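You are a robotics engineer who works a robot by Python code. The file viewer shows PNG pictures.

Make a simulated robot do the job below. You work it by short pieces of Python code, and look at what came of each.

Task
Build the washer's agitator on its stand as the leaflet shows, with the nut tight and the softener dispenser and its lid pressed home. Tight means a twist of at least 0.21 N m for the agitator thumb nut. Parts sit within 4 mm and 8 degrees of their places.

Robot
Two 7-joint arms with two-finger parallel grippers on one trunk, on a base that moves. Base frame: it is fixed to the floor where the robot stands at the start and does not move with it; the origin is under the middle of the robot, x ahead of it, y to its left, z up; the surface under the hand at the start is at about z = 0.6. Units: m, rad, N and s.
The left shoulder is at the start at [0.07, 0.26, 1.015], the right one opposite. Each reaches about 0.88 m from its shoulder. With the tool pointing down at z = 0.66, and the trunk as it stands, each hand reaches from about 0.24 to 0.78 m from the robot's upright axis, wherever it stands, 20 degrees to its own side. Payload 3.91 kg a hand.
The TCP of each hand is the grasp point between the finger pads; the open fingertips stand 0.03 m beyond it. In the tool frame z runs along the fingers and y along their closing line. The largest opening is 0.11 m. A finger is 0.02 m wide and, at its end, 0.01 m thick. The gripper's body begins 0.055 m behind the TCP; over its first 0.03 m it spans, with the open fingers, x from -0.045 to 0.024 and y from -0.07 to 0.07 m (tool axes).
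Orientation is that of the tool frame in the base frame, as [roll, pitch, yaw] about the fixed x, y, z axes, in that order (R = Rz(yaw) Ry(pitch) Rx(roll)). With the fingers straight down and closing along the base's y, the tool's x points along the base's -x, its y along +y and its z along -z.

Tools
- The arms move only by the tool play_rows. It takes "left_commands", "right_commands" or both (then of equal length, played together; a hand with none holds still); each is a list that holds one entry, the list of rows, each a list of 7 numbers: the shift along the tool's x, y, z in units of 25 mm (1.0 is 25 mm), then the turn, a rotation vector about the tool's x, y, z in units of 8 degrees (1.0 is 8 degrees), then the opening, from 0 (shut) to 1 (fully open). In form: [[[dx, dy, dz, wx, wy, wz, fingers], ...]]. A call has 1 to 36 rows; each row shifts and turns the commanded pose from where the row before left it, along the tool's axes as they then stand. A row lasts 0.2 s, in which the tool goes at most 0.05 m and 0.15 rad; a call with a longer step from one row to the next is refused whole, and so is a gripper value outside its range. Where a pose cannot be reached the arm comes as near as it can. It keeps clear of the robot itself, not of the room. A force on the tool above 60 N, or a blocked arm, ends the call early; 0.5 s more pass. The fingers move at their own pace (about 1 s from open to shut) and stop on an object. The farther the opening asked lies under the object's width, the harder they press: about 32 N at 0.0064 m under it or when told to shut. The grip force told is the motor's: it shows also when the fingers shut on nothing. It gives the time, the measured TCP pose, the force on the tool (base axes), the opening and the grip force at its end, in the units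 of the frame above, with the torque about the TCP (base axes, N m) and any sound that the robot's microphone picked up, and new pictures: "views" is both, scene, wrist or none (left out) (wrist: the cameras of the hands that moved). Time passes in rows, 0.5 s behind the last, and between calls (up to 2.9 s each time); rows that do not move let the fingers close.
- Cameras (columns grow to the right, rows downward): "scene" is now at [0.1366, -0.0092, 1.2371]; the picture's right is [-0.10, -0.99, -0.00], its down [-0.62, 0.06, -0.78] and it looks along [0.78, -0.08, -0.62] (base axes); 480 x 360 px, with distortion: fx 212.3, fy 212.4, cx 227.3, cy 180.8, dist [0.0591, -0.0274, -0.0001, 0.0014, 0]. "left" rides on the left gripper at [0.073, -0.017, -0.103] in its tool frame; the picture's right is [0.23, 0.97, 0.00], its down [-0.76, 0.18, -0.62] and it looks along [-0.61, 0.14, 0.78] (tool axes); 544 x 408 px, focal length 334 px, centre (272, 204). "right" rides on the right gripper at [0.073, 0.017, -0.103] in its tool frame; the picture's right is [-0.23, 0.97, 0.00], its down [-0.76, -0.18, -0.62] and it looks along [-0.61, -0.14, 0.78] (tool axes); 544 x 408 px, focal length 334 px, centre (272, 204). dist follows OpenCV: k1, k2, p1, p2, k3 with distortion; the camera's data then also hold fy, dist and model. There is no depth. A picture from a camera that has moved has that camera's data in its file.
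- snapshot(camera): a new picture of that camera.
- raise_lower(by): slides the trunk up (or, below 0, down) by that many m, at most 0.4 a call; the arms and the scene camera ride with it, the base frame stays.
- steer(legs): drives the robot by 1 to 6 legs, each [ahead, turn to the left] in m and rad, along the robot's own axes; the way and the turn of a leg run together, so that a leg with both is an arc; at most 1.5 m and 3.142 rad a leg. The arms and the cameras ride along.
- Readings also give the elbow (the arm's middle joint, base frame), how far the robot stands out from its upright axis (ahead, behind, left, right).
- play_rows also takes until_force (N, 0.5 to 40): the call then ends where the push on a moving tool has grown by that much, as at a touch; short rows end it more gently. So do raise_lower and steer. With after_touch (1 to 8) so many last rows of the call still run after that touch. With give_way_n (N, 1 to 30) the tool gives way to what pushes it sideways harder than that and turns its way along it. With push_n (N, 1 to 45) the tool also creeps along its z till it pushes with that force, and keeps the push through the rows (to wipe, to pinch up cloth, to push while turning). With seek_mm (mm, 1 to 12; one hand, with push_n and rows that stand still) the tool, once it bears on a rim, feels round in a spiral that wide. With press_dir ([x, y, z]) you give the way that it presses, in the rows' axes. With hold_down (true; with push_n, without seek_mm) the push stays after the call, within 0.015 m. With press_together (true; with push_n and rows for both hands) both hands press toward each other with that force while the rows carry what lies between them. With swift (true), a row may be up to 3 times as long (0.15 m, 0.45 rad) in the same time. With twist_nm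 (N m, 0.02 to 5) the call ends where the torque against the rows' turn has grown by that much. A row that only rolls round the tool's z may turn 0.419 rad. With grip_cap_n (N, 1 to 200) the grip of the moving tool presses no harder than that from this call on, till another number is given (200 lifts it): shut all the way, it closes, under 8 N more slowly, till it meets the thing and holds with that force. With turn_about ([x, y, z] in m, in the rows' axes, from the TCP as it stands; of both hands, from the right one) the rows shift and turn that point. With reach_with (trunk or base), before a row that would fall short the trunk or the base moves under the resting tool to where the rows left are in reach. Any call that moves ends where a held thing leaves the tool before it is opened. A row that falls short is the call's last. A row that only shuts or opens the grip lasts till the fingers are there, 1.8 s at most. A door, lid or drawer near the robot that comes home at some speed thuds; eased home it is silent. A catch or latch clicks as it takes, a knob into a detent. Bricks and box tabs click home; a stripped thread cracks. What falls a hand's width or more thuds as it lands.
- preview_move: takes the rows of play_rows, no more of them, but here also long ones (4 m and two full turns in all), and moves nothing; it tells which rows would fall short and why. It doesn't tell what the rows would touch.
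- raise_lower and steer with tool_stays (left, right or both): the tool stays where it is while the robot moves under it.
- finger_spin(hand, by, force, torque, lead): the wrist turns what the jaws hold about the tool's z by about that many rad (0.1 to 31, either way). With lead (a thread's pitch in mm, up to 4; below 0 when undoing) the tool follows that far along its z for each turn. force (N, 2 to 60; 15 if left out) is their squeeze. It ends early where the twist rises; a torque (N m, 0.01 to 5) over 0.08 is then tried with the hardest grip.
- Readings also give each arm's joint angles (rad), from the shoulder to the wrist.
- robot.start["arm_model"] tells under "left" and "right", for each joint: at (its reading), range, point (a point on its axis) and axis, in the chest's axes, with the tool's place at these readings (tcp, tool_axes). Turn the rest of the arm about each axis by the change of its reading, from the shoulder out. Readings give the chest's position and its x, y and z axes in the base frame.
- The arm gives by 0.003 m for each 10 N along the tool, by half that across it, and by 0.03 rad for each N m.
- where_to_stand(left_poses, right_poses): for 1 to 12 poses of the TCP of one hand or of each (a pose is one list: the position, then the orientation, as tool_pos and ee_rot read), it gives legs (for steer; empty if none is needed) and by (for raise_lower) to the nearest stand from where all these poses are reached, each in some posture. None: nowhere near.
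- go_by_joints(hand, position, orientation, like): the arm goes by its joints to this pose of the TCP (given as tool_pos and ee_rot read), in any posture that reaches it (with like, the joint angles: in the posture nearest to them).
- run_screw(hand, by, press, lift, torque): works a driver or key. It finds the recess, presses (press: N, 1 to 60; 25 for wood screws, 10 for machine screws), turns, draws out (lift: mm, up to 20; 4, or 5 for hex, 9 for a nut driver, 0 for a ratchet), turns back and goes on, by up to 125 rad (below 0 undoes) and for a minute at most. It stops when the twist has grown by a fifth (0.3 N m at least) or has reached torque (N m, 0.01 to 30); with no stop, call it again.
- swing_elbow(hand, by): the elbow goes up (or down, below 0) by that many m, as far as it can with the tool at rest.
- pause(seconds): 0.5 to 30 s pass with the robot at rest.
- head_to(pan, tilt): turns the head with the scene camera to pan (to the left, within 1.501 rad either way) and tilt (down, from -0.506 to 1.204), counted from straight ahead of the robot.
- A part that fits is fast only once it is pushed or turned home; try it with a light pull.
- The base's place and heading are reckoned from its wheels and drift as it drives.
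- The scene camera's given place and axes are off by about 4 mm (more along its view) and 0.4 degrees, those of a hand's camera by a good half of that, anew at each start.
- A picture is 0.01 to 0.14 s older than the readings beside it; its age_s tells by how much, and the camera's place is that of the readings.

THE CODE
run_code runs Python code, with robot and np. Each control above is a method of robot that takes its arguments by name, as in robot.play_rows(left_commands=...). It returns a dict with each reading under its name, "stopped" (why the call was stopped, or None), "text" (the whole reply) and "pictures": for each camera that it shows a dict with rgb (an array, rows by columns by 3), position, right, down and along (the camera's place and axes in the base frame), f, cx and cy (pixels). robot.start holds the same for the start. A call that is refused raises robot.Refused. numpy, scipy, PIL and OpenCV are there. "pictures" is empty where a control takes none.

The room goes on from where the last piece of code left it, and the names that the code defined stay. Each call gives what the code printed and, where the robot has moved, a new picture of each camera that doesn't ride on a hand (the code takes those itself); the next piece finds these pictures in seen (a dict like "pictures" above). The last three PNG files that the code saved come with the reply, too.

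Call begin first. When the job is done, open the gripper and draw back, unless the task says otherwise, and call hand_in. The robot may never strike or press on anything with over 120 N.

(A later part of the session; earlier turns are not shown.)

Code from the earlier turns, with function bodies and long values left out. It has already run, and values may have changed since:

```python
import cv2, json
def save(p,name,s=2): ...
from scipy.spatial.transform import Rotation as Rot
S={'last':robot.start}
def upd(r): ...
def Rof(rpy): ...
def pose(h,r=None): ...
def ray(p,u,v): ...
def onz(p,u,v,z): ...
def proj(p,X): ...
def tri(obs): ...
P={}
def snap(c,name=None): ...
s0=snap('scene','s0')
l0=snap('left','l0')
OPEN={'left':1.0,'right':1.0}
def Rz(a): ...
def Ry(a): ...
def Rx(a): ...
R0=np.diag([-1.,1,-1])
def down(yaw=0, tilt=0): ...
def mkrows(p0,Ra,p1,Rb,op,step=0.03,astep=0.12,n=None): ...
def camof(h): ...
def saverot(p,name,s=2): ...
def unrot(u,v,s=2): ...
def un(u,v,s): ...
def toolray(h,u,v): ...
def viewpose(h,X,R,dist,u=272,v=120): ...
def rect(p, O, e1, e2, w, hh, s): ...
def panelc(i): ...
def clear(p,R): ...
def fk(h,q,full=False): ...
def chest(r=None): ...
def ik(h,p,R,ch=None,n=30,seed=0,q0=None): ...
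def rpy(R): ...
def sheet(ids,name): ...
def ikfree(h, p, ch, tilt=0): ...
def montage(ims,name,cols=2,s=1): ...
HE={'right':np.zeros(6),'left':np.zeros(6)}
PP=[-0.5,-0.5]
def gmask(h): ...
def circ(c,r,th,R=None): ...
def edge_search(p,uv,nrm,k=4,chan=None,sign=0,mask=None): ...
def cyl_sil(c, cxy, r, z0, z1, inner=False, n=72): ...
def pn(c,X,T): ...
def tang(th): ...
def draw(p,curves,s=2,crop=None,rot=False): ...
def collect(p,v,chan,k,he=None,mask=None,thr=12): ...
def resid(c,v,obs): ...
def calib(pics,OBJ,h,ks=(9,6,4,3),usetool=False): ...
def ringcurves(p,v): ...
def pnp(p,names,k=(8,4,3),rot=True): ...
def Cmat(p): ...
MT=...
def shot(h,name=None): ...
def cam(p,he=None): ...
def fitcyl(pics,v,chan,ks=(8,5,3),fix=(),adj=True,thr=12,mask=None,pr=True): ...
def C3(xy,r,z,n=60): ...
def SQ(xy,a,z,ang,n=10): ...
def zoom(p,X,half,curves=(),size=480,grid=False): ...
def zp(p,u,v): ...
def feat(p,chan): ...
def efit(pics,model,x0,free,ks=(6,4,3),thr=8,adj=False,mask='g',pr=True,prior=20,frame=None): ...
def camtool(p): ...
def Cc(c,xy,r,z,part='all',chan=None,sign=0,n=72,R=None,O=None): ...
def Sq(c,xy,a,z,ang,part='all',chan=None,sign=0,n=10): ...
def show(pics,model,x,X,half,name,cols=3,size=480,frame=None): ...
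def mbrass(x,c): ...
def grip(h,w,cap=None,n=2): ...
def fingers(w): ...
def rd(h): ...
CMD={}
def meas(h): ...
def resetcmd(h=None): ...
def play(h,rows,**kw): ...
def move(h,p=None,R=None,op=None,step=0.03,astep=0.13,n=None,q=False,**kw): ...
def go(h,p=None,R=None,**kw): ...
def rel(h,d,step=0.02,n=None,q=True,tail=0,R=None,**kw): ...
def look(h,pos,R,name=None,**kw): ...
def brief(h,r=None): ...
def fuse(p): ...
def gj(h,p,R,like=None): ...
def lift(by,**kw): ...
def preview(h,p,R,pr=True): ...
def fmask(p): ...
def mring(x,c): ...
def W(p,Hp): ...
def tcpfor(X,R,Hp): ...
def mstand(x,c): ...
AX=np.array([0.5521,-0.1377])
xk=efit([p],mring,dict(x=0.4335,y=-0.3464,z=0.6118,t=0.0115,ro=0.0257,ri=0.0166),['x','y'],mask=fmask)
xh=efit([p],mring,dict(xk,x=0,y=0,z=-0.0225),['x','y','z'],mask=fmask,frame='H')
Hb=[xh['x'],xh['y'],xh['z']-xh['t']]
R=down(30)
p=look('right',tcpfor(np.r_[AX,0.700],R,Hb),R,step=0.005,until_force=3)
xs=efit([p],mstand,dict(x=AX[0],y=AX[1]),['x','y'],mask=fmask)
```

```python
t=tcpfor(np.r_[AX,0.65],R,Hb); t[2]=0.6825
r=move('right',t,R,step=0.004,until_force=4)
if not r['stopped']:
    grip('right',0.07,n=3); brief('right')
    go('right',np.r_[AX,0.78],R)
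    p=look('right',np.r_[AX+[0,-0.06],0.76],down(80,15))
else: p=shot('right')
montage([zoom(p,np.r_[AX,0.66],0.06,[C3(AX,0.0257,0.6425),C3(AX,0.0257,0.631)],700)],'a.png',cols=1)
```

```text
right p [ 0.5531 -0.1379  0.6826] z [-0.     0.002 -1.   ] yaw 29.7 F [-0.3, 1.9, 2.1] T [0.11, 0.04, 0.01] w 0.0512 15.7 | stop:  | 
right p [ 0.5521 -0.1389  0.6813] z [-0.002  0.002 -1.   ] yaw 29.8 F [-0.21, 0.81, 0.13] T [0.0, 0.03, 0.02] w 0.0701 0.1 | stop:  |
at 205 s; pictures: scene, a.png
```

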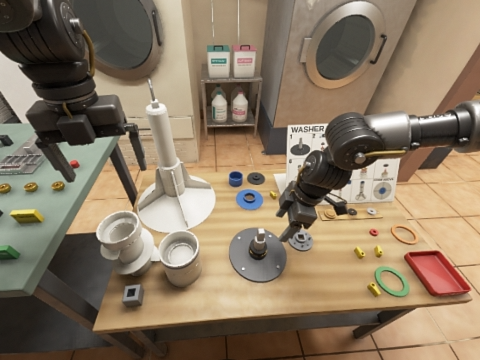

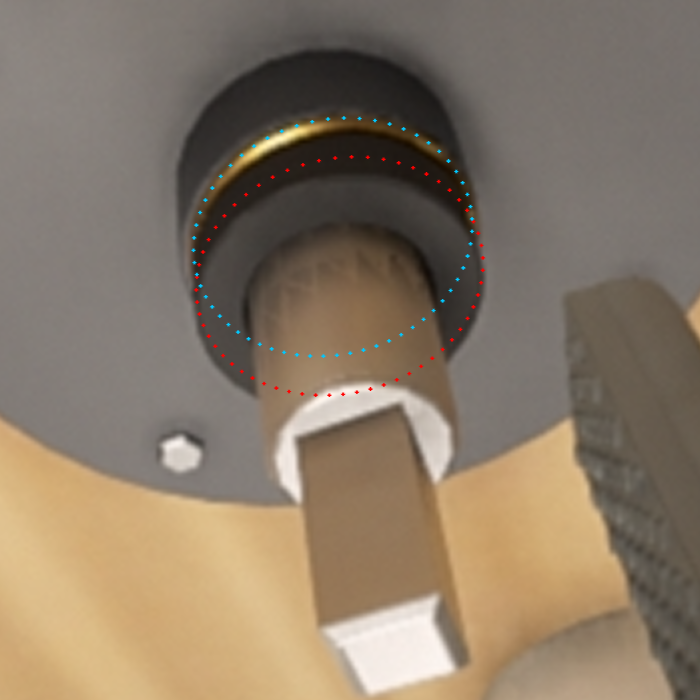

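```python
for dx,hd,cz in [(0.085,25,1.01),(0.085,32,1.01),(0.05,30,1.01)]:
    print(dx,hd,cz)
    ch=(np.array([dx,0,cz]),Rz(hd))
    for h,nm,p in [('right','steelw',[0.67,-0.585,0.64]),('right','cover',[0.897,-0.2,0.635]),('right','cup',[0.889,-0.11,0.635]),('right','dog3',[0.416,-0.436,0.635]),('right','orange',[0.57,-0.64,0.635]),('right','stand',[0.552,-0.138,0.78]),('right','stand',[0.552,-0.138,0.65]),('right','block',[0.45,0.227,0.64]),('right','block',[0.45,0.227,0.76]),('right','auger',[0.546,0.234,0.8]),('right','agit',[0.79,0.135,0.8])]:
        e,a,q=ikfree(h,p,ch); print('  ',h,nm,'%.3f %.3f'%(e,a),q, ch[0]+ch[1]@fk(h,q,True)[2][3])
```

```text
0.085 25 1.01
   right steelw 0.000 0.000 [ 0.9342  1.5304 -1.3597  1.0837 -1.1796  0.1727 -0.3464] [ 0.4541 -0.5305  0.9882]
   right cover 0.000 0.009 [ 1.4477  0.4174 -2.5656  0.3382 -0.8935  0.8803 -0.796 ] [ 0.631  -0.1845  0.941 ]
   right cup 0.000 0.010 [ 1.4593  0.2827 -2.5656  0.3529 -0.9042  0.8604 -0.4354] [ 0.6249 -0.1337  0.9433]
   right dog3 0.000 0.000 [ 0.0516  1.9377 -1.3667  2.3295 -0.2597 -0.3689 -0.3634] [ 0.4126 -0.5358  1.1178]
   right orange 0.000 0.000 [ 0.152   1.8028 -1.2289  1.3804 -0.5284  0.3954  0.221 ] [ 0.4179 -0.5453  1.0696]
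   right stand 0.000 0.000 [ 2.1081  0.8765 -2.181   2.4535 -1.2001  0.077  -0.449 ] [ 0.5862 -0.356   1.1288]
   right stand 0.000 0.000 [ 1.6364  0.877  -2.1087  2.2873 -1.1636 -0.2792 -0.3837] [ 0.6123 -0.3432  1.0114]
   right block 0.000 0.000 [ 1.5982 -0.1907 -2.01    1.5896 -1.1256  0.0188 -0.3547] [0.5484 0.0388 1.0069]
   right block 0.000 0.000 [ 1.918  -0.1716 -1.9614  1.7399 -1.071   0.2641 -0.3211] [0.5363 0.0261 1.1241]
   right auger 0.000 0.000 [ 1.9788 -0.106  -2.042   1.4967 -1.0827  0.4413 -0.2885] [0.5454 0.0024 1.1453]
   right agit 0.000 0.000 [ 1.8418 -0.0433 -2.4793  0.7154 -1.0934  0.8546 -0.3515] [ 0.5787 -0.0175  1.0875]
0.085 32 1.01
   right steelw 0.000 0.000 [ 0.0557  1.7589 -1.0656  1.247  -0.623   0.4574 -0.1545] [ 0.4922 -0.4964  1.055 ]
   right cover 0.000 0.000 [ 1.4844  0.6926 -2.1993  0.5455 -1.11    0.5288 -0.3605] [ 0.6581 -0.2106  0.9654]
   right cup 0.000 0.000 [ 1.4959  0.5702 -2.1631  0.5875 -1.1299  0.4741 -0.3438] [ 0.6589 -0.1633  0.9679]
   right dog3 0.000 0.000 [-0.0443  1.9605 -1.6471  2.3094  0.122  -0.3439  0.4524] [ 0.4759 -0.4888  1.1254]
   right orange 0.000 0.000 [-0.0688  1.8566 -1.5339  1.3856  0.0373  0.4703  0.2617] [ 0.4844 -0.4953  1.0869]
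   right stand 0.002 0.043 [ 2.3743  0.9478 -2.5656  2.5133 -1.0452  0.0756  1.4499] [ 0.5936 -0.3394  1.1609]
   right stand 0.000 0.000 [ 1.613   1.0622 -2.1044  2.3821 -1.1984 -0.3376 -0.4285] [ 0.6268 -0.3424  1.0031]
   right block 0.000 0.000 [ 1.6168 -0.0618 -2.0362  1.7303 -1.1007 -0.0263 -0.3231] [0.5741 0.0593 1.0134]
   right block 0.000 0.000 [ 1.9282 -0.0424 -1.9862  1.8758 -1.0582  0.2175 -0.2874] [0.5617 0.0437 1.1302]
   right auger 0.000 0.000 [ 1.9947  0.0532 -2.0569  1.6596 -1.0747  0.3823 -0.212 ] [0.5765 0.0092 1.1529]
   right agit 0.000 0.000 [ 1.8911  0.2258 -2.2948  0.9887 -1.1794  0.6102 -0.2492] [ 0.6215 -0.0445  1.1083]
0.05 30 1.01
   right steelw 0.000 0.000 [ 0.8599  1.5343 -1.3563  0.9058 -1.1541  0.2785 -0.3633] [ 0.4616 -0.4979  0.9863]
   right cover 0.003 0.064 [ 1.4186  0.5227 -2.5656  0.2876 -0.8135  0.8919 -1.1825] [ 0.6122 -0.1769  0.9334]
   right cup 0.002 0.058 [ 1.4379  0.3926 -2.5656  0.3103 -0.8393  0.868   0.075 ] [ 0.6078 -0.1273  0.9371]
   right dog3 0.000 0.000 [ 0.3077  1.9628 -1.5885  2.2623 -0.3044 -0.2883  0.3192] [ 0.3903 -0.5211  1.1205]
   right orange 0.000 0.000 [ 0.2831  1.7906 -1.4366  1.2654 -0.4726  0.4867 -0.0058] [ 0.4191 -0.5212  1.0617]
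   right stand 0.000 0.000 [ 2.1466  1.0292 -2.2121  2.3994 -1.2714  0.0958  0.3514] [ 0.5622 -0.3641  1.1124]
   right stand 0.000 0.000 [ 1.6222  1.035  -2.0679  2.237  -1.1895 -0.2523 -0.3566] [ 0.5843 -0.3513  1.0064]
   right block 0.000 0.000 [ 1.6125 -0.0511 -2.0356  1.6255 -1.102   0.017  -0.3169] [0.5433 0.039  1.0118]
   right block 0.000 0.000 [ 1.9179 -0.0346 -2.0078  1.7717 -1.0653  0.2543 -0.2768] [0.531  0.0251 1.126 ]
   right auger 0.000 0.000 [ 1.9752  0.0232 -2.0856  1.5117 -1.0886  0.4323 -0.2338] [0.5384 0.0028 1.1451]
   right agit 0.000 0.001 [ 1.815   0.0389 -2.5656  0.6246 -1.093   0.9227 -0.3774] [ 0.5632 -0.0014  1.0764]
at 205 s; pictures: none, as the robot has not moved
```

```python
go('right',[0.52,-0.40,0.85],down(30))
a=robot.head_to(pan=1.2,tilt=0.55)['pictures']['scene']; P['sL']=a
b=robot.head_to(pan=-1.2,tilt=0.55)['pictures']['scene']; P['sR']=b
upd(robot.head_to(pan=-0.1,tilt=0.75))
montage([a['rgb'],b['rgb']],'a.png',s=1.5)
preview('left',[0.42,0.48,1.05],down(-120))
```

```text
left hand would fall short: row 6, 7 (row 6: joint 1, 3, 5 at its end (1 is at the shoulder); short by 0.024 m and 0.07 rad; another posture of the arm reaches the last pose; with reach_with the robot looks for a place from which the rows are in reach)
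at 214 s; pictures: scene, a.png
```

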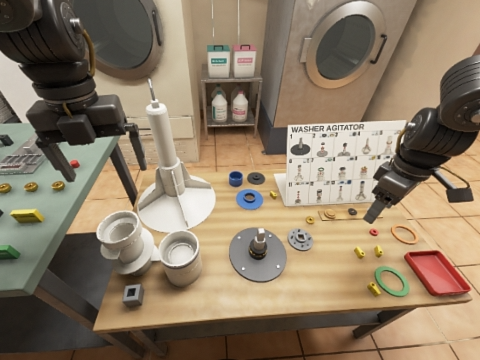

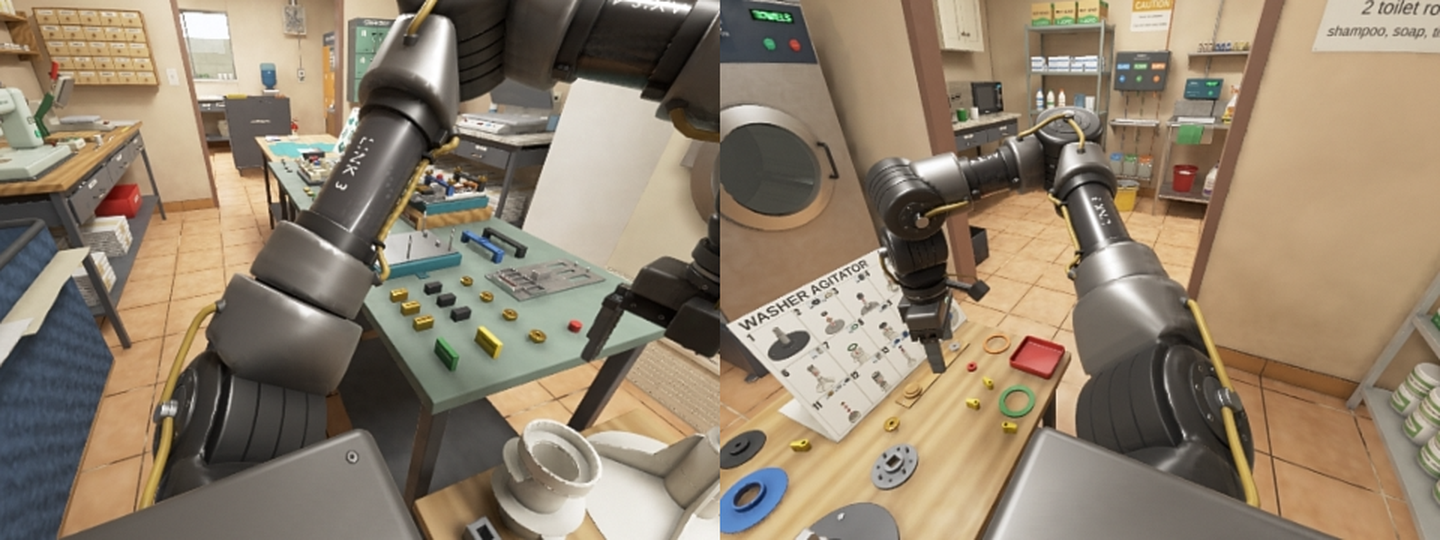

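```python
print(preview('left',[0.50,0.42,1.0],down(-120)))
go('left',[0.50,0.42,1.0],down(-120))
go('right',[0.53,-0.38,0.85],down(30))
r=upd(robot.steer(legs=[[0.0,np.radians(25)]])); resetcmd(); print(r['stopped'],r['robot x, y, heading'],r['chest position'])
brief('right');brief('left')
ST2=[look('right',[0.57,-0.15,0.80],down(60)),look('right',[0.56,-0.14,0.80],down(150))]
xs=efit(ST2,mstand,dict(x=AX[0],y=AX[1]),['x','y'],mask=fmask,ks=(12,6,3),adj=True)
show(ST2,mstand,xs,np.r_[AX,0.62],0.12,'a.png',size=600)
```

```text
every row is in reach
True
None [0.0836, -0.0026, 0.429] [0.0846, -0.0008, 1.0172]
right p [ 0.6469 -0.1612  0.848 ] z [-0.002 -0.002 -1.   ] yaw 54.7 F [-0.5, 0.4, -0.3] T [0.02, 0.02, 0.04] w 0.0701 0.1 | stop:  | 
left p [0.2848 0.5561 1.001 ] z [ 0.     0.003 -1.   ] yaw -95.2 F [0.2, -0.4, -0.3] T [-0.01, 0.0, 0.0] w 0.1098 0.1 | stop:  | 
{'x': 0.552, 'y': -0.14} med 0.08 inl 84/84
at 224 s; pictures: scene, a.png
```

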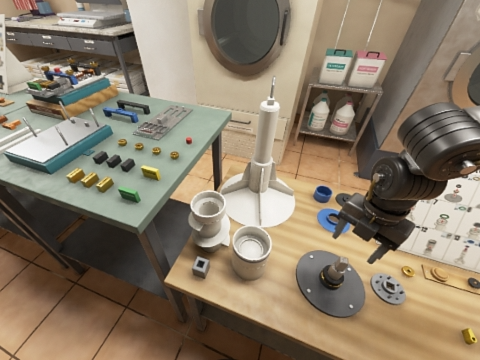

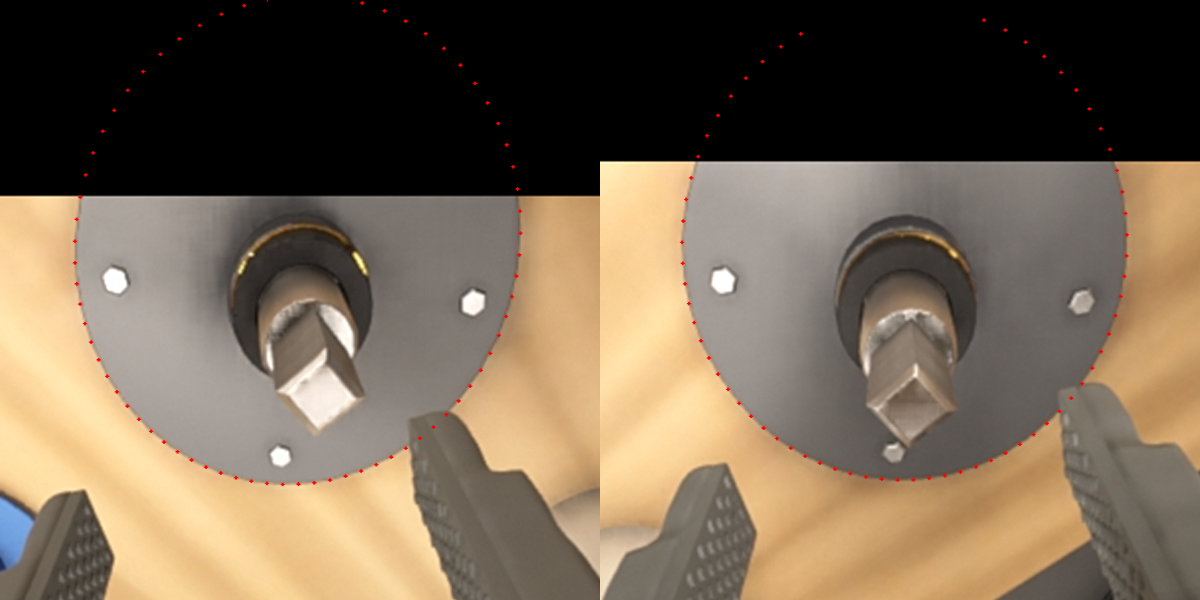

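```python
AX=np.array([0.552,-0.140])
upd(robot.head_to(pan=-0.35,tilt=0.7))
s2=snap('scene','s2')
print('disp top',tri([(l0,*un(718,80,2)),(s0,*un(537,725,3))]))
print('auger top',tri([(l0,*un(980,240,2)),(s0,*un(377,664,3))]))
print('agit skirt',onz(s0,*un(533,622,3),0.603), onz(l0,*un(462,360,2),0.603),onz(l0,*un(784,340,2),0.603),onz(l0,*un(625,229,2),0.603))
A=np.array([0.775,0.135])
def zon(p,u,v,xy):
    o,d=ray(p,u,v); t=(np.array(xy)-o[:2])@d[:2]/(d[:2]@d[:2]); return o+t*d
for nm,uv in [('stud',(469,275)),('sqtop',(481,330)),('posttop',(485,350)),('shoulder',(515,507))]: print(nm,zon(s0,*un(*uv,3),A))
save(s2,'a.png',3)
```

```text
disp top (array([0.5175, 0.0902, 0.7229]), [0.0008157357051654676, 0.0008157357051655062])
auger top (array([0.5441, 0.2241, 0.7988]), [0.0027560271126557427, 0.0027560271126555636])
agit skirt [0.7767 0.133  0.603 ] [ 0.8156 -0.0172  0.603 ] [0.727  0.2662 0.603 ] [0.6578 0.0925 0.603 ]
stud [0.7772 0.1246 1.0587]
sqtop [0.7773 0.124  1.0077]
posttop [0.7773 0.1241 0.9877]
shoulder [0.7768 0.1263 0.7964]
at 225 s; pictures: scene, a.png
```

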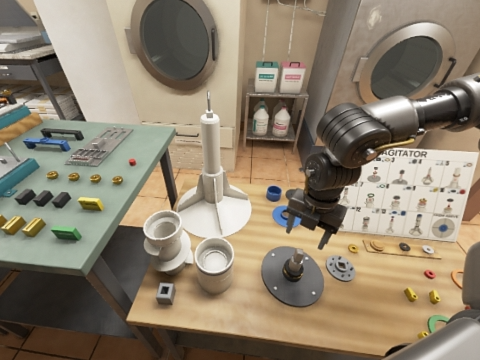

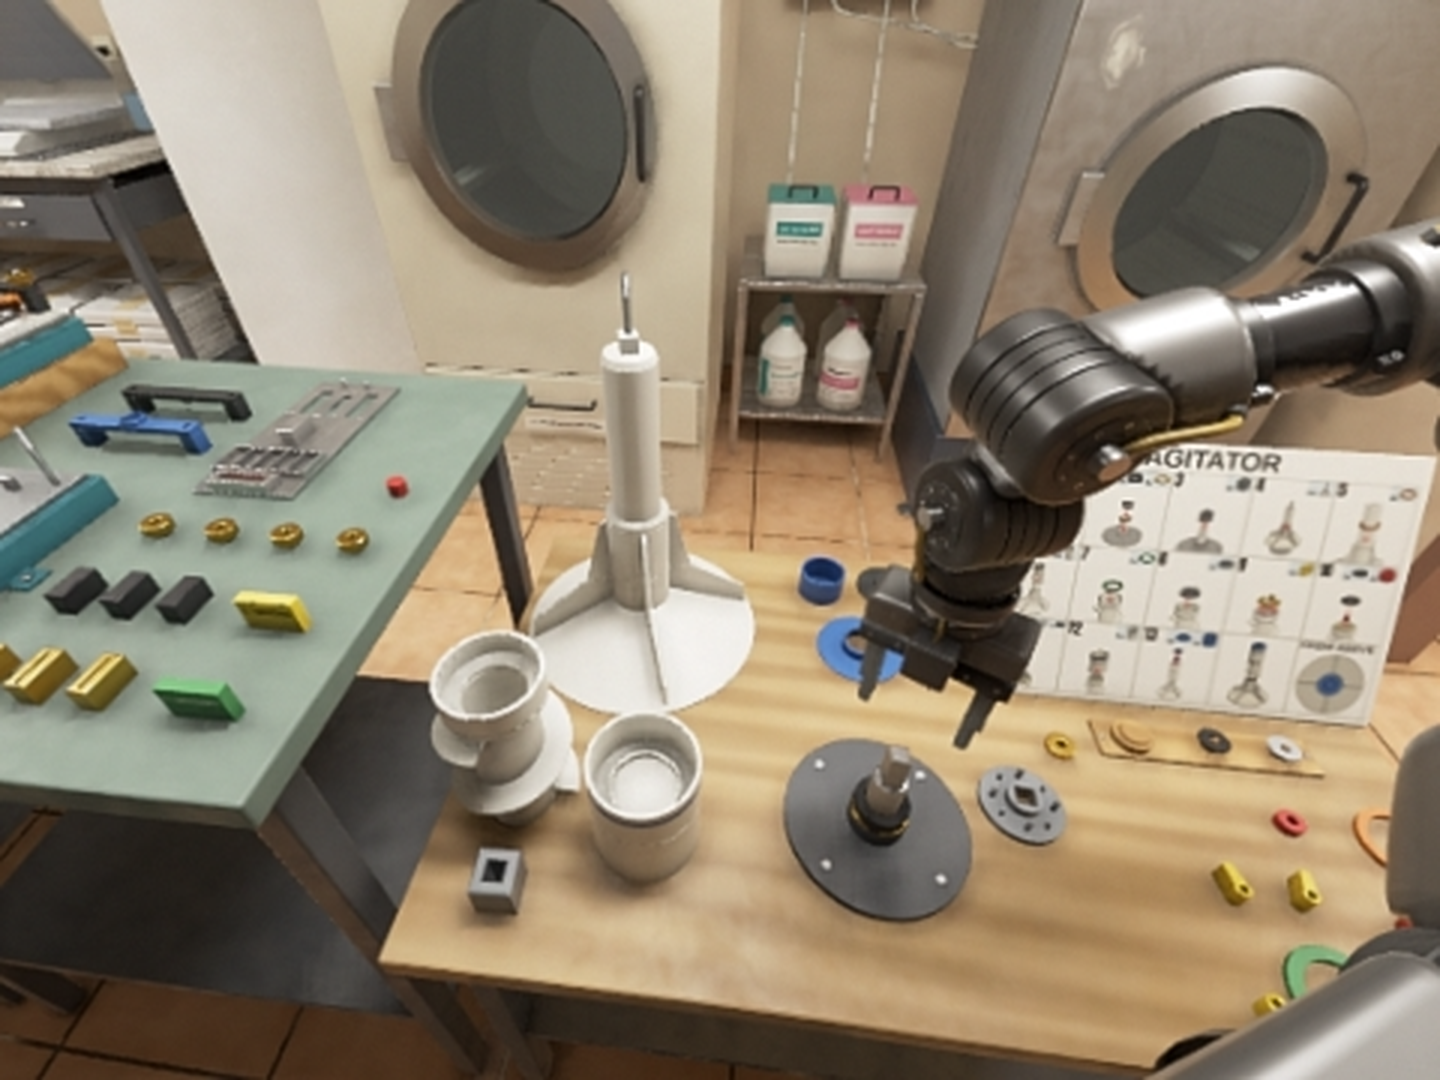

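```python
grip('right',0.11)
go('right',[0.54,-0.10,0.90],down(60))
LV=[]
for pos,R in [([0.50,0.04,0.88],down(60)),([0.50,0.14,0.90],down(90)),([0.48,0.18,0.90],down(25,10)),([0.46,0.15,0.90],down(130,0))]:
    if preview('right',pos,R,pr=False): LV.append(look('right',pos,R)); print(LV[-1]['q'])
    else: preview('right',pos,R)
montage([p['rgb'][:300] for p in LV],'a.png',s=1.3)
```

```text
[2.206, 0.358, -1.913, 2.271, -1.107, 0.389, 2.852]
[2.211, 0.117, -1.904, 1.946, -1.096, 0.503, 2.274]
right hand would fall short: row 6, 7, 8 (row 6: joint 5, 7 at its end (1 is at the shoulder); short by 0.006 m and 0.14 rad; another posture of the arm reaches the last pose; with reach_with the robot looks for a place from which the rows are in reach)
[2.255, 0.054, -1.89, 2.002, -1.025, 0.508, 1.707]
at 235 s; pictures: scene, a.png
```

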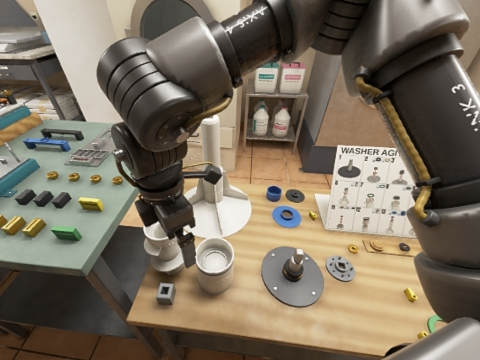

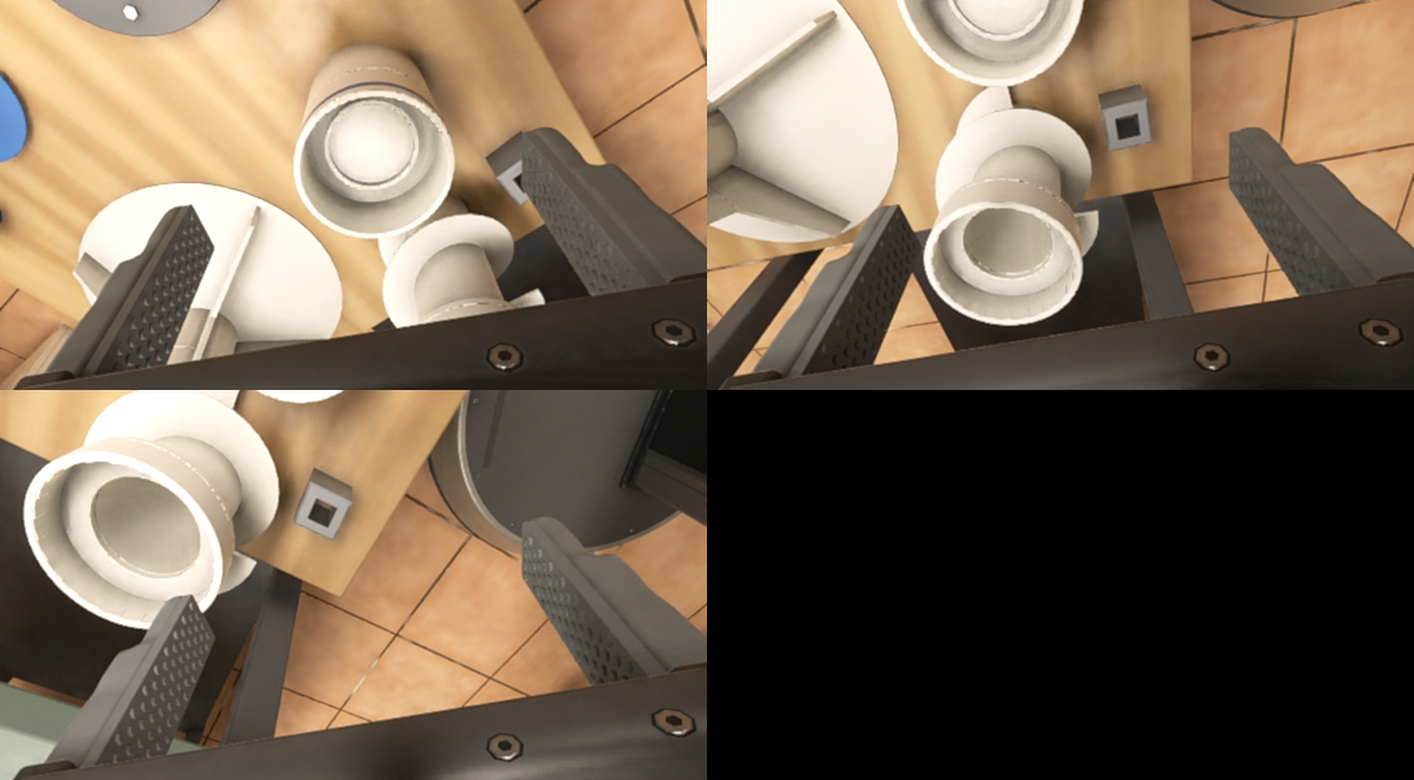

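```python
def mp(u,v,s=1.3,H=300): 
    u=(u+.5)/s-.5; v=(v+.5)/s-.5; return u%544,v%H
X,e=tri([(cam(LV[1]),*mp(1128,125)),(cam(LV[2]),*mp(322,511)),(s0,*un(404,848,3))]);print('block',X,e)
print([onz(cam(LV[1]),*mp(*uv),X[2]) for uv in [(1101,107),(1146,100),(1153,142),(1110,150)]])
def mblock(x,c):
    xy=[x['x'],x['y']]
    return [Sq(c,xy,x['s'],x['z'],x['a'],'all'),Sq(c,xy,x['si'],x['z'],x['a'],'all',[1,1,1],1),Sq(c,xy,x['s'],x['z']-x['t'],x['a'],'near')]
xq=efit(LV[1:],mblock,dict(x=X[0],y=X[1],z=X[2],s=0.04,si=0.02,a=0,t=0.04),['x','y','z','s','si','a','t'],adj=True,ks=(4,3,3))
def mrim(x,c):
    xy=[x['x'],x['y']]
    return [Cc(c,xy,x['ro'],x['z'],'all',[0.3,0.5,1],-1),Cc(c,xy,x['ri'],x['z'],'all',[1,1,1],1)]
X,e=tri([(cam(LV[1]),*mp(1003,260)),(cam(LV[2]),*mp(130,535)),(s0,*un(377,664,3))]);print('auger',X,e)
xa=efit(LV[1:],mrim,dict(x=X[0],y=X[1],z=X[2],ro=0.05,ri=0.046),['x','y','z','ro','ri'],ks=(8,5,3),thr=5)
xd=efit(LV[:2],mrim,dict(x=0.5175,y=0.088,z=0.723,ro=0.052,ri=0.048),['x','y','z','ro','ri'],ks=(8,5,3),thr=5)
show(LV[1:],mblock,xq,[xq['x'],xq['y'],xq['z']],0.04,'a.png')
show(LV[1:],mrim,xa,[xa['x'],xa['y'],xa['z']-0.02],0.08,'b.png',size=600)
show(LV[:2],mrim,xd,[xd['x'],xd['y'],xd['z']-0.02],0.08,'c.png',size=600)
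```

```text
block [0.4558 0.215  0.641 ] [0.0017458866982744646, 0.0017486736284885326, 0.0033347052253036055]
[array([0.4748, 0.1932, 0.641 ]), array([0.4382, 0.196 , 0.641 ]), array([0.4362, 0.2331, 0.641 ]), array([0.4736, 0.2317, 0.641 ])]
{'x': 0.4559, 'y': 0.2141, 'z': 0.6416, 's': 0.0354, 'si': 0.0188, 'a': 0.9567, 't': 0.0464} med 0.22 inl 159/190
auger [0.5567 0.2269 0.7799] [0.00111869949595918, 0.0039030814817411987, 0.0037989624538171114]
{'x': 0.5517, 'y': 0.2218, 'z': 0.7968, 'ro': 0.0477, 'ri': 0.043} med 0.22 inl 228/255
{'x': 0.526, 'y': 0.0865, 'z': 0.7222, 'ro': 0.0521, 'ri': 0.0478} med 0.23 inl 145/196
at 235 s; pictures: a.png, b.png, c.png
```

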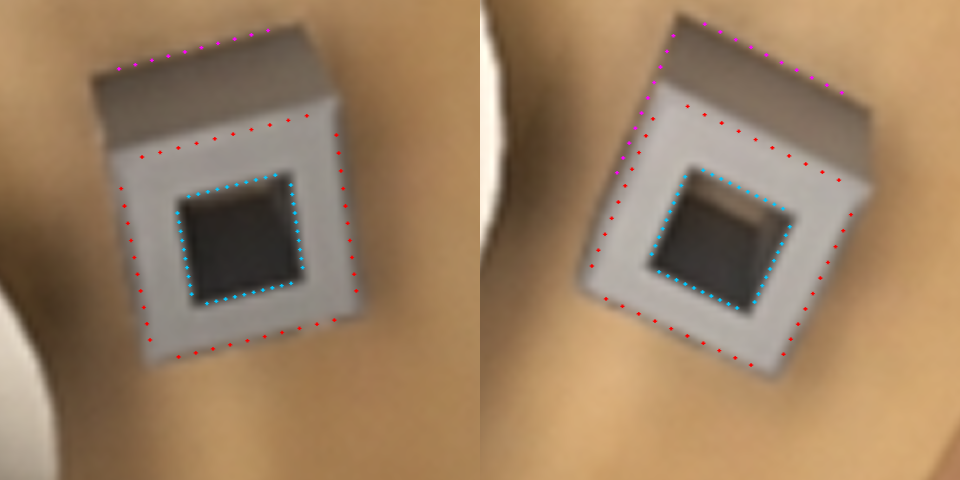

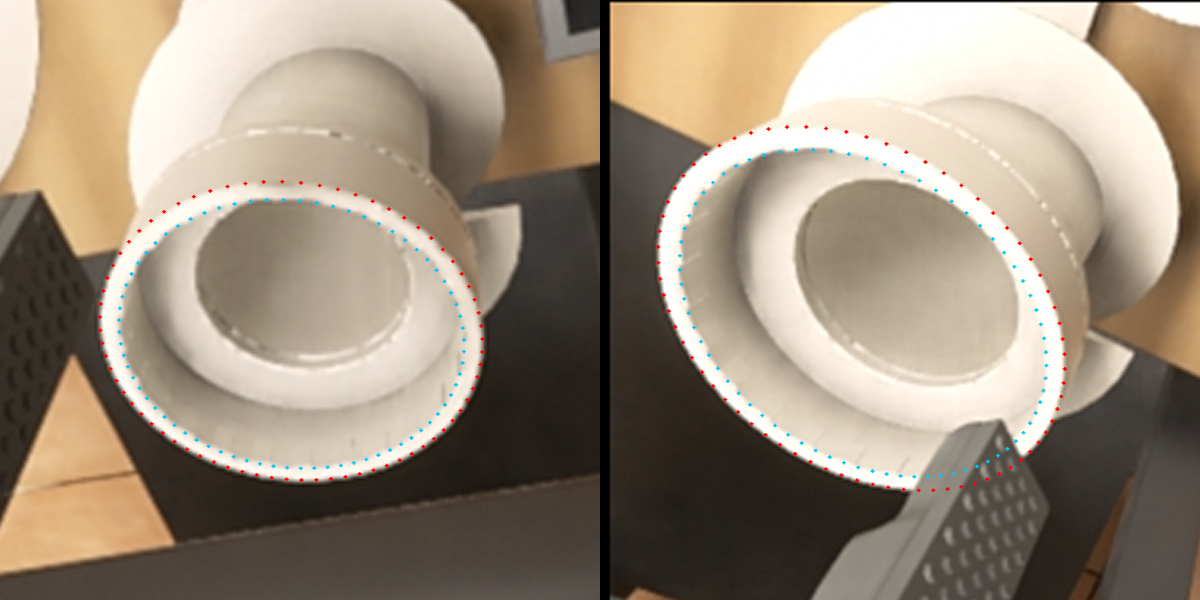

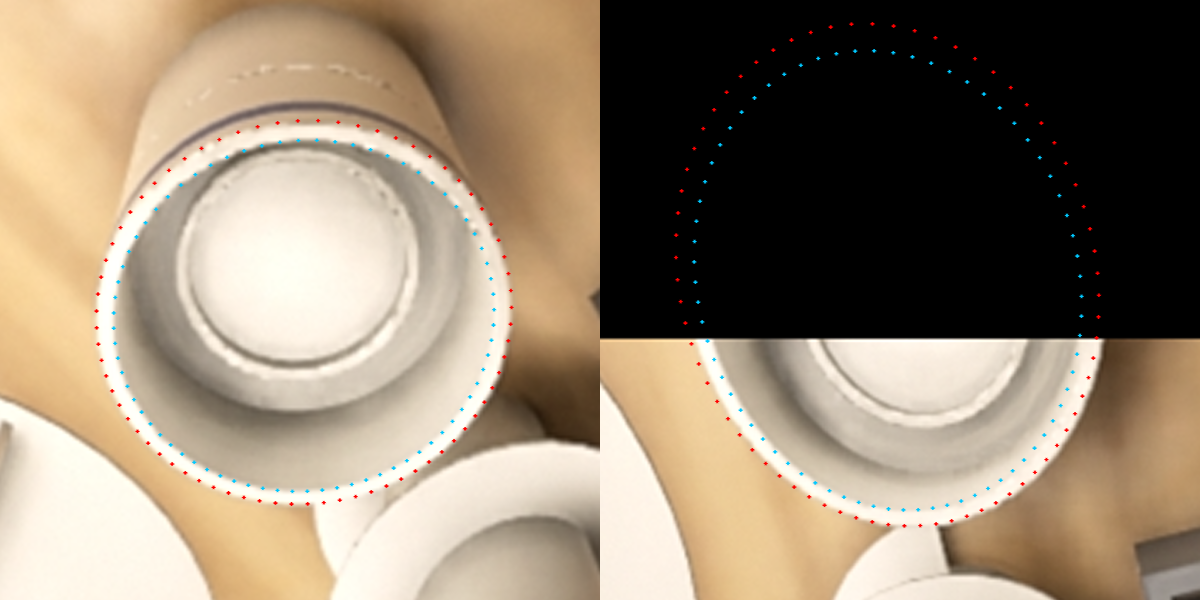

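```python
def yawof(h):
    R=CMD[h][1]; return np.degrees(np.arctan2(-R[0,1],R[1,1]))
def spin(h,dyaw,p=None,**kw):
    # turn about the vertical by dyaw degrees (any size), optionally moving to p
    n=int(np.ceil(abs(dyaw)/100)); p0,Ra=CMD[h]; p=p0 if p is None else np.array(p,float)
    for i in range(1,n+1): go(h,p0+(p-p0)*i/n,Rz(dyaw*i/n)@Ra,astep=0.148,**kw)
grip('right',0.056)
spin('right',231,[0.44,0.14,0.90]); print(S['last']['right_joint angles'])
Rb=down(1,25)
def preview_path(h,poses,pr=True):
    p0,Ra=CMD[h]; rows=[]
    for p,R in poses:
        rows+=mkrows(p0,Ra,np.array(p,float),R,OPEN[h],0.06,0.2); p0,Ra=np.array(p,float),R
    r=robot.preview_move(**{h+'_commands':[rows]})
    if pr: print(len(rows),r['text'])
    return 'every row is in reach' in r['text']
G=np.array([0.456,0.214,0.628]); tg=G-Rb[:,2]*0.016
preview_path('right',[([0.38,0.16,0.86],Rb),(tg-Rb[:,2]*0.1,Rb),(tg,Rb),(tg-Rb[:,2]*0.1,Rb),([0.42,0.0,0.8],Rb),([0.545,-0.14,0.78],down(-2,25))])
for o in ik('right',tg,Rb,n=12): print('  %.2f'%o[0],o[1],o[2])
for o in ik('right',[0.545,-0.14,0.73],down(-2,25),n=12): print('  %.2f'%o[0],o[1],o[2])
for o in ik('right',[0.545,-0.14,0.73],down(88,25),n=12): print('  %.2f'%o[0],o[1],o[2])
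```

```text
[2.463, -0.023, -2.117, 2.093, -0.654, 0.525, -2.19]
18 right hand would fall short: row 4, 5, 6, 10, 13, 14, 15, 16, 17, 18 (row 4: the arm would meet the robot's body; short by 0.033 m and 0.0 rad; the last pose is in reach with the trunk moved by 0.15 m; with reach_with the robot looks for a place from which the rows are in reach)
  0.00 [ 1.5961 -0.4014 -2.1155  1.6839 -1.3725 -0.2966 -2.1711] [0.4911 0.0913 1.0106]
  0.09 [ 1.4201  1.327  -1.6139  2.4268 -1.0316 -0.1451  1.4878] [ 0.5144 -0.4834  0.9988]
  0.09 [ 2.0175  0.1275  2.3881  2.4281  1.07   -0.142   1.288 ] [ 0.5987 -0.125   1.1589]
at 246 s; pictures: scene
```

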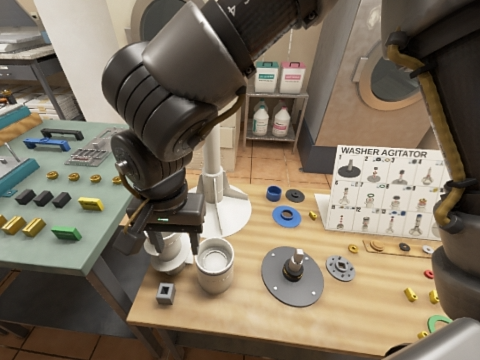

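```python
for tl in (10,14):
    Rb=down(1,tl)
    G=np.array([0.447,0.214,0.627]); tg=G-Rb[:,2]*0.025
    print(tg)
    preview_path('right',[([0.42,0.19,0.86],Rb),([0.425,0.214,0.74],Rb),(tg,Rb),([0.425,0.214,0.74],Rb),([0.42,0.19,0.80],Rb),([0.43,0.04,0.80],Rb),([0.43,-0.01,0.66],Rb)])
    for o in ik('right',tg,Rb,n=12): print('  %.2f'%o[0],o[1],o[2])
print(CMD['right'],chest())
```

```text
[0.4427 0.2139 0.6516]
17 right hand would fall short: row 15, 16, 17 (row 15: the arm would meet the robot's body; short by 0.043 m and 0.0 rad; another posture of the arm reaches the last pose; with reach_with the robot looks for a place from which the rows are in reach)
  0.13 [ 1.6551 -0.2743 -2.0753  1.7056 -1.1634 -0.1083 -2.3312] [0.5263 0.0594 1.0333]
[0.441  0.2139 0.6513]
17 right hand would fall short: row 14, 15, 16, 17 (row 14: joint 4 at its end (1 is at the shoulder); short by 0.008 m and 0.0 rad; another posture of the arm reaches the last pose; with reach_with the robot looks for a place from which the rows are in reach)
  0.08 [ 1.6593 -0.3178 -2.0914  1.7168 -1.2021 -0.1522 -2.2719] [0.5146 0.0708 1.0338]
(array([0.44  , 0.14  , 0.9003]), array([[-0.9998, -0.0198, -0.0007],
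       [-0.0198,  0.9998,  0.0007],
       [ 0.0007,  0.0007, -1.    ]])) (array([0.0835, 0.0007, 1.0182]), array([[ 0.9089, -0.4171,  0.0001],
       [ 0.4171,  0.9089,  0.0003],
       [-0.0002, -0.0002,  1.    ]]))
at 246 s; pictures: scene
```

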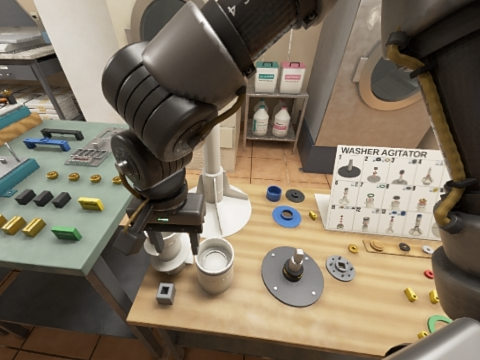

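```python
print([onz(cam(LV[2]),*mp(*uv),0.845) for uv in [(2,682),(110,735)]],[onz(s2,*un(*uv,3),0.845) for uv in [(245,810),(526,383)]])
Rb=down(1,12)
GT={'right':R0,'left':R0}
def camtool(p,G=None):
    t,M=MT[p['hand']]; he=HE[p['hand']]; C2=M@Rot.from_rotvec(he[:3]).as_matrix(); G=GT[p['hand']] if G is None else G
    return {'position':G@(t+M@he[3:]),'right':G@C2[:,0],'down':G@C2[:,1],'along':G@C2[:,2],'f':p['f'],'cx':p['cx']+PP[0],'cy':p['cy']+PP[1],'rgb':p['rgb']}
def fmask(p):
    h=p['hand']; c=camtool(p,np.eye(3)); m=np.ones((408,544),np.uint8); w=p['w']
    q=np.array([(0,298),(544,206),(544,408),(0,408)])
    if h=='left': q[:,0]=543-q[:,0]
    cv2.fillPoly(m,[q.astype(np.int32)],0)
    for s in (1,-1):
        for (y1,z0,z1,xx) in [(0.0115,0.005,0.031,0.011),(0.017,-0.02,0.009,0.012),(0.022,-0.055,-0.01,0.013)]:
            pts=np.array([[x,s*(w/2+y),z] for x in(-xx,xx) for y in (-0.001,y1) for z in (z0,z1)])
            cv2.fillConvexPoly(m,cv2.convexHull(proj(c,pts).round().astype(np.int32)),0)
    m[:3]=0;m[:,:3]=0;m[:,-3:]=0
    return m
def W(p,Hp): return p['tp']+p['tR']@GT[p['hand']].T@np.array(Hp,float)
def tcpfor(X,R,Hp,h='right'): return np.array(X,float)-R@GT[h].T@np.array(Hp,float)
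go('right',[0.415,0.20,0.86],Rb)
r=move('right',[0.42,0.212,0.76],Rb,step=0.01,until_force=4)
p=shot('right'); B1=[p]
save(p,'a.png')
```

```text
[array([0.5807, 0.2874, 0.845 ]), array([0.5285, 0.3039, 0.845 ])] [array([0.3975, 0.3181, 0.845 ]), array([0.9956, 0.3018, 0.845 ])]
right p [0.4193 0.2121 0.7601] z [ 0.208  0.005 -0.978] yaw 1.0 F [-0.8, -0.1, -0.3] T [0.0, -0.05, 0.01] w 0.0567 0.0 | stop:  |
at 252 s; pictures: scene, a.png
```

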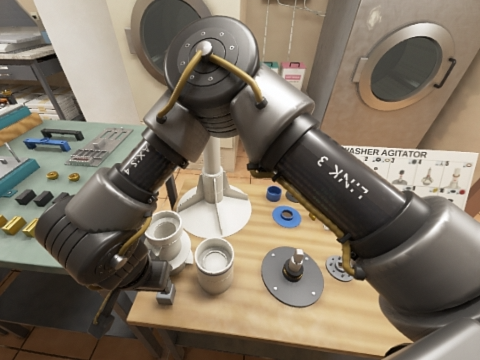

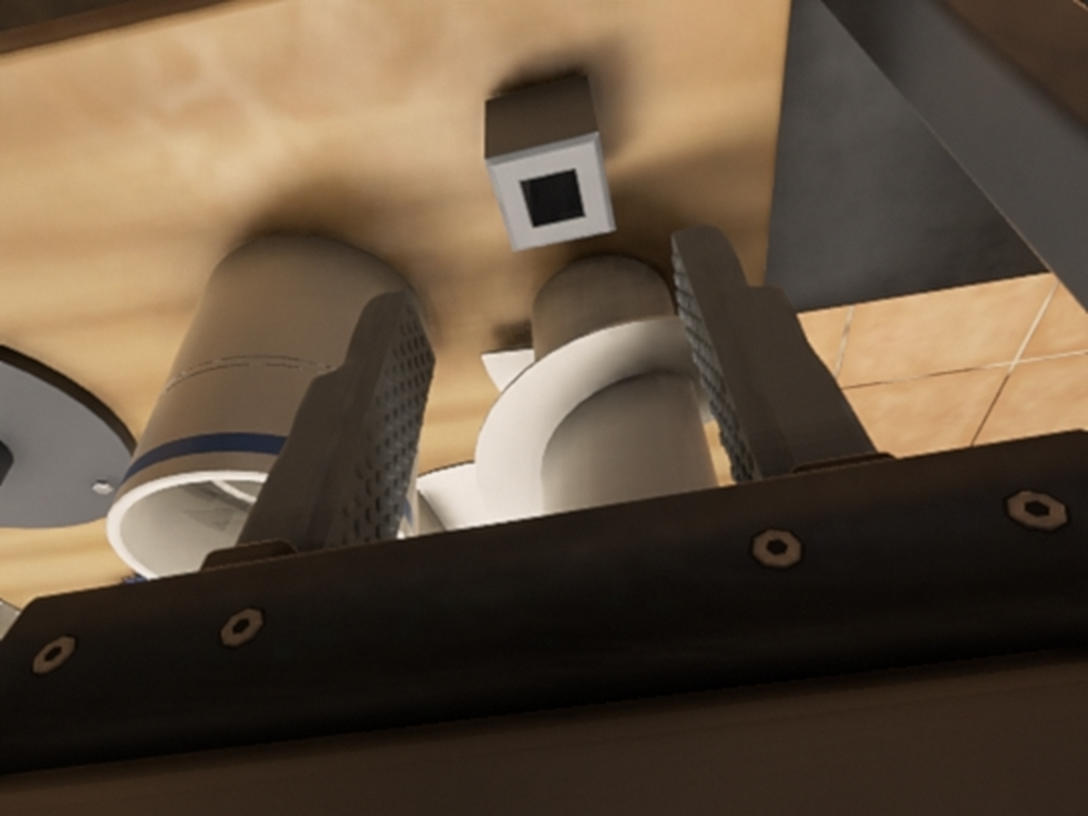

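```python
r=move('right',[0.434,0.2135,0.685],Rb,step=0.006,until_force=3)
p=shot('right'); B1.append(p)
def mblock(x,c):
    xy=[x['x'],x['y']]
    return [Sq(c,xy,x['s'],x['z']-0.0015,x['a'],'far'),Sq(c,xy,x['si'],x['z'],x['a'],'all',[1,1,1],1),Sq(c,xy,x['s'],0.6005,x['a'],'near')]
xq=efit(B1+LV[1:],mblock,dict(xq,s=0.038,z=0.643),['x','y','z','s','si','a'],adj=True,ks=(4,3,3),mask=fmask)
show(B1,mblock,xq,[xq['x'],xq['y'],xq['z']],0.05,'a.png',size=600)
```

```text
right p [0.4353 0.2128 0.6834] z [ 0.208  0.004 -0.978] yaw 1.0 F [0.6, -0.6, 0.3] T [0.01, -0.03, -0.03] w 0.0567 0.0 | stop:  | 
{'x': 0.4557, 'y': 0.2137, 'z': 0.6441, 's': 0.0366, 'si': 0.0186, 'a': 0.632} med 0.16 inl 256/277
at 256 s; pictures: scene, a.png
```

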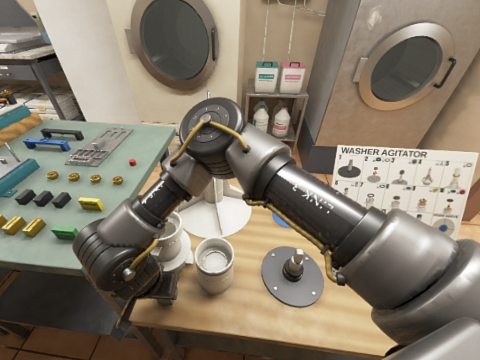

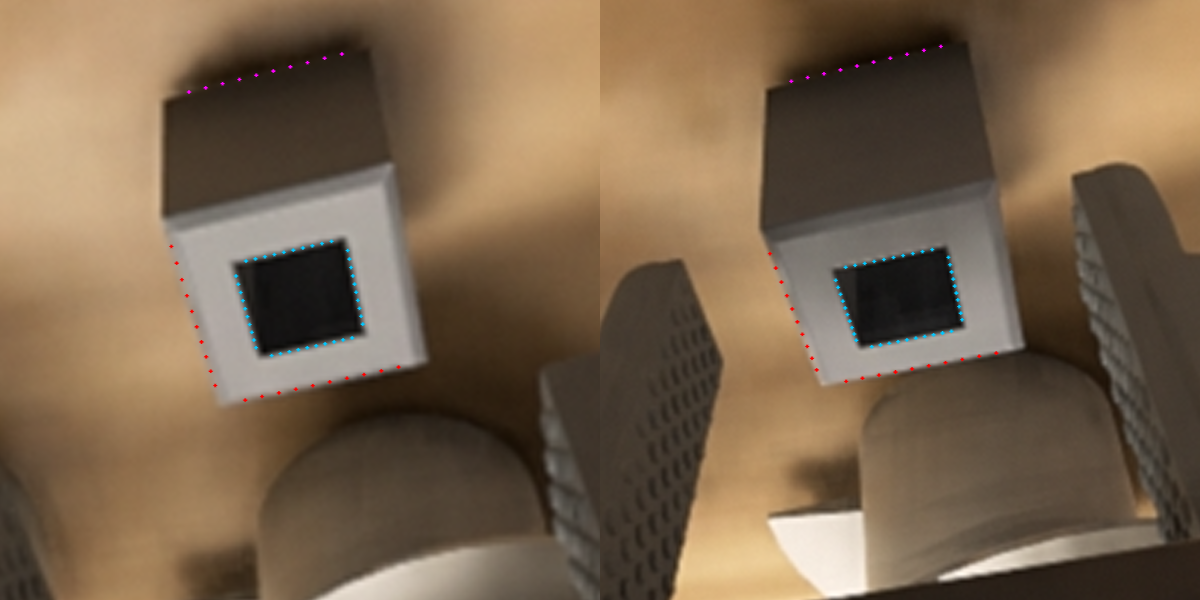

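```python
Rb=down(0.6,12)
r=move('right',[0.4445,0.2135,0.652],Rb,step=0.004,until_force=2.5)
if not r['stopped']:
    grip('right',0.0,cap=30,n=3); brief('right')
    r=rel('right',[-0.003,0,0.015],n=4,q=False)
    r=move('right',[0.422,0.21,0.74],Rb,step=0.01,until_force=4)
    GT['right']=down(0,12)
    p=shot('right','h_block')
    def mblockH(x,c):
        xy=[x['x'],x['y']]
        return [Sq(c,xy,x['s'],x['z']-0.0015,x['a'],'far'),Sq(c,xy,x['si'],x['z'],x['a'],'all',[1,1,1],1),Sq(c,xy,x['s'],x['z']-0.0436,x['a'],'near')]
    xh=efit([p],mblockH,dict(xq,x=0.0112,y=0,z=-0.008,a=0),['x','y','z','a'],mask=fmask,frame='H')
    show([p],mblockH,xh,[0.01,0,-0.02],0.05,'a.png',size=700,frame='H')
```

```text
right p [0.4463 0.2127 0.6509] z [ 0.209  0.001 -0.978] yaw 0.4 F [-1.0, 0.4, 0.1] T [0.03, -0.02, 0.0] w 0.0567 0.1 | stop:  | 
right p [0.4455 0.213  0.6505] z [ 0.209  0.    -0.978] yaw 0.4 F [-0.03, -0.31, 0.28] T [0.0, 0.01, 0.0] w 0.037 32.7 | stop:  | 
right p [0.4414 0.213  0.666 ] z [ 0.208  0.001 -0.978] yaw 0.3 F [-0.2, -1.3, -0.8] T [0.01, 0.03, 0.02] w 0.037 32.0 | stop:  | 
right p [0.4218 0.2107 0.7405] z [ 0.208  0.001 -0.978] yaw 0.4 F [0.1, -0.2, -1.0] T [0.0, 0.0, -0.01] w 0.037 32.2 | stop:  | 
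{'x': 0.01, 'y': 0.0004, 'z': -0.0058, 'a': -0.3227} med 0.15 inl 62/63
at 264 s; pictures: scene, a.png
```

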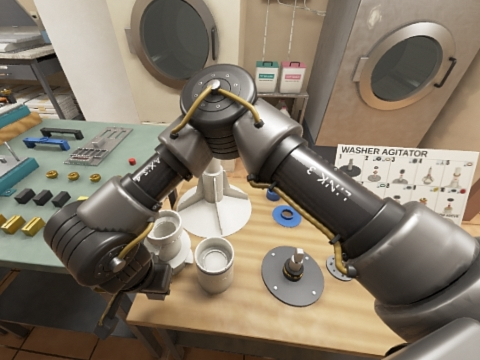

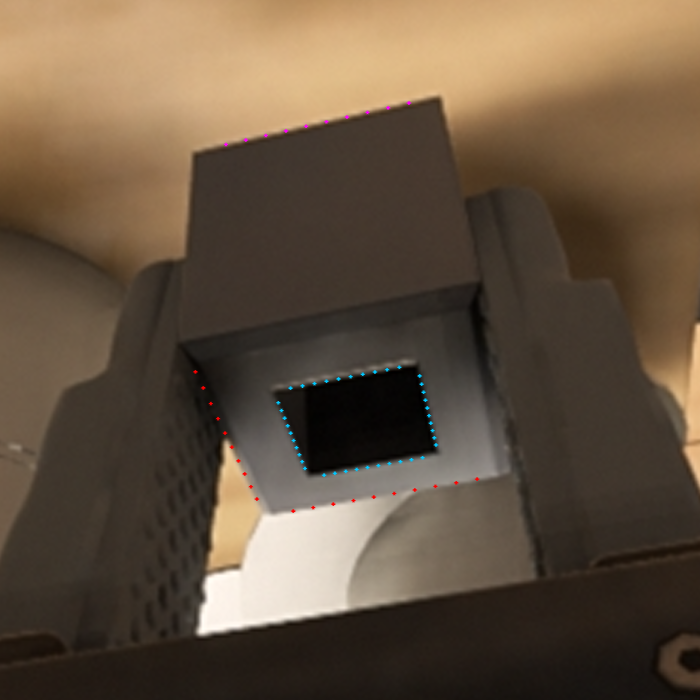

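```python
go('right',[0.42,0.19,0.87],Rb,step=0.02)
Hq=[xh['x'],xh['y'],xh['z']-0.0436]
spin('right',-90,[0.50,0.04,0.88])
R=down(178,12)
print(preview('right',tcpfor(np.r_[AX,0.80],R,Hq),R))
spin('right',-92,tcpfor(np.r_[AX+[0.03,0],0.80],R,Hq))
Q=[look('right',tcpfor(np.r_[AX+[0.035,0],0.755],R,Hq),R),look('right',tcpfor(np.r_[AX+[0.0,0.05],0.745],down(225,12),Hq),down(225,12)),look('right',tcpfor(np.r_[AX+[0.0,0],0.735],R,Hq),R)]
print(Q[-1]['q'])
montage([zoom(p,np.r_[AX,0.70],0.05,[C3(AX,0.015,0.686),SQ(AX,0.018,0.722,-2),SQ(AX,0.014,0.7245,-2)],480) for p in Q],'a.png',cols=3)
```

```text
every row is in reach
True
[2.049, 0.915, -2.145, 2.253, -1.21, 0.311, 0.175]
at 277 s; pictures: scene, a.png
```

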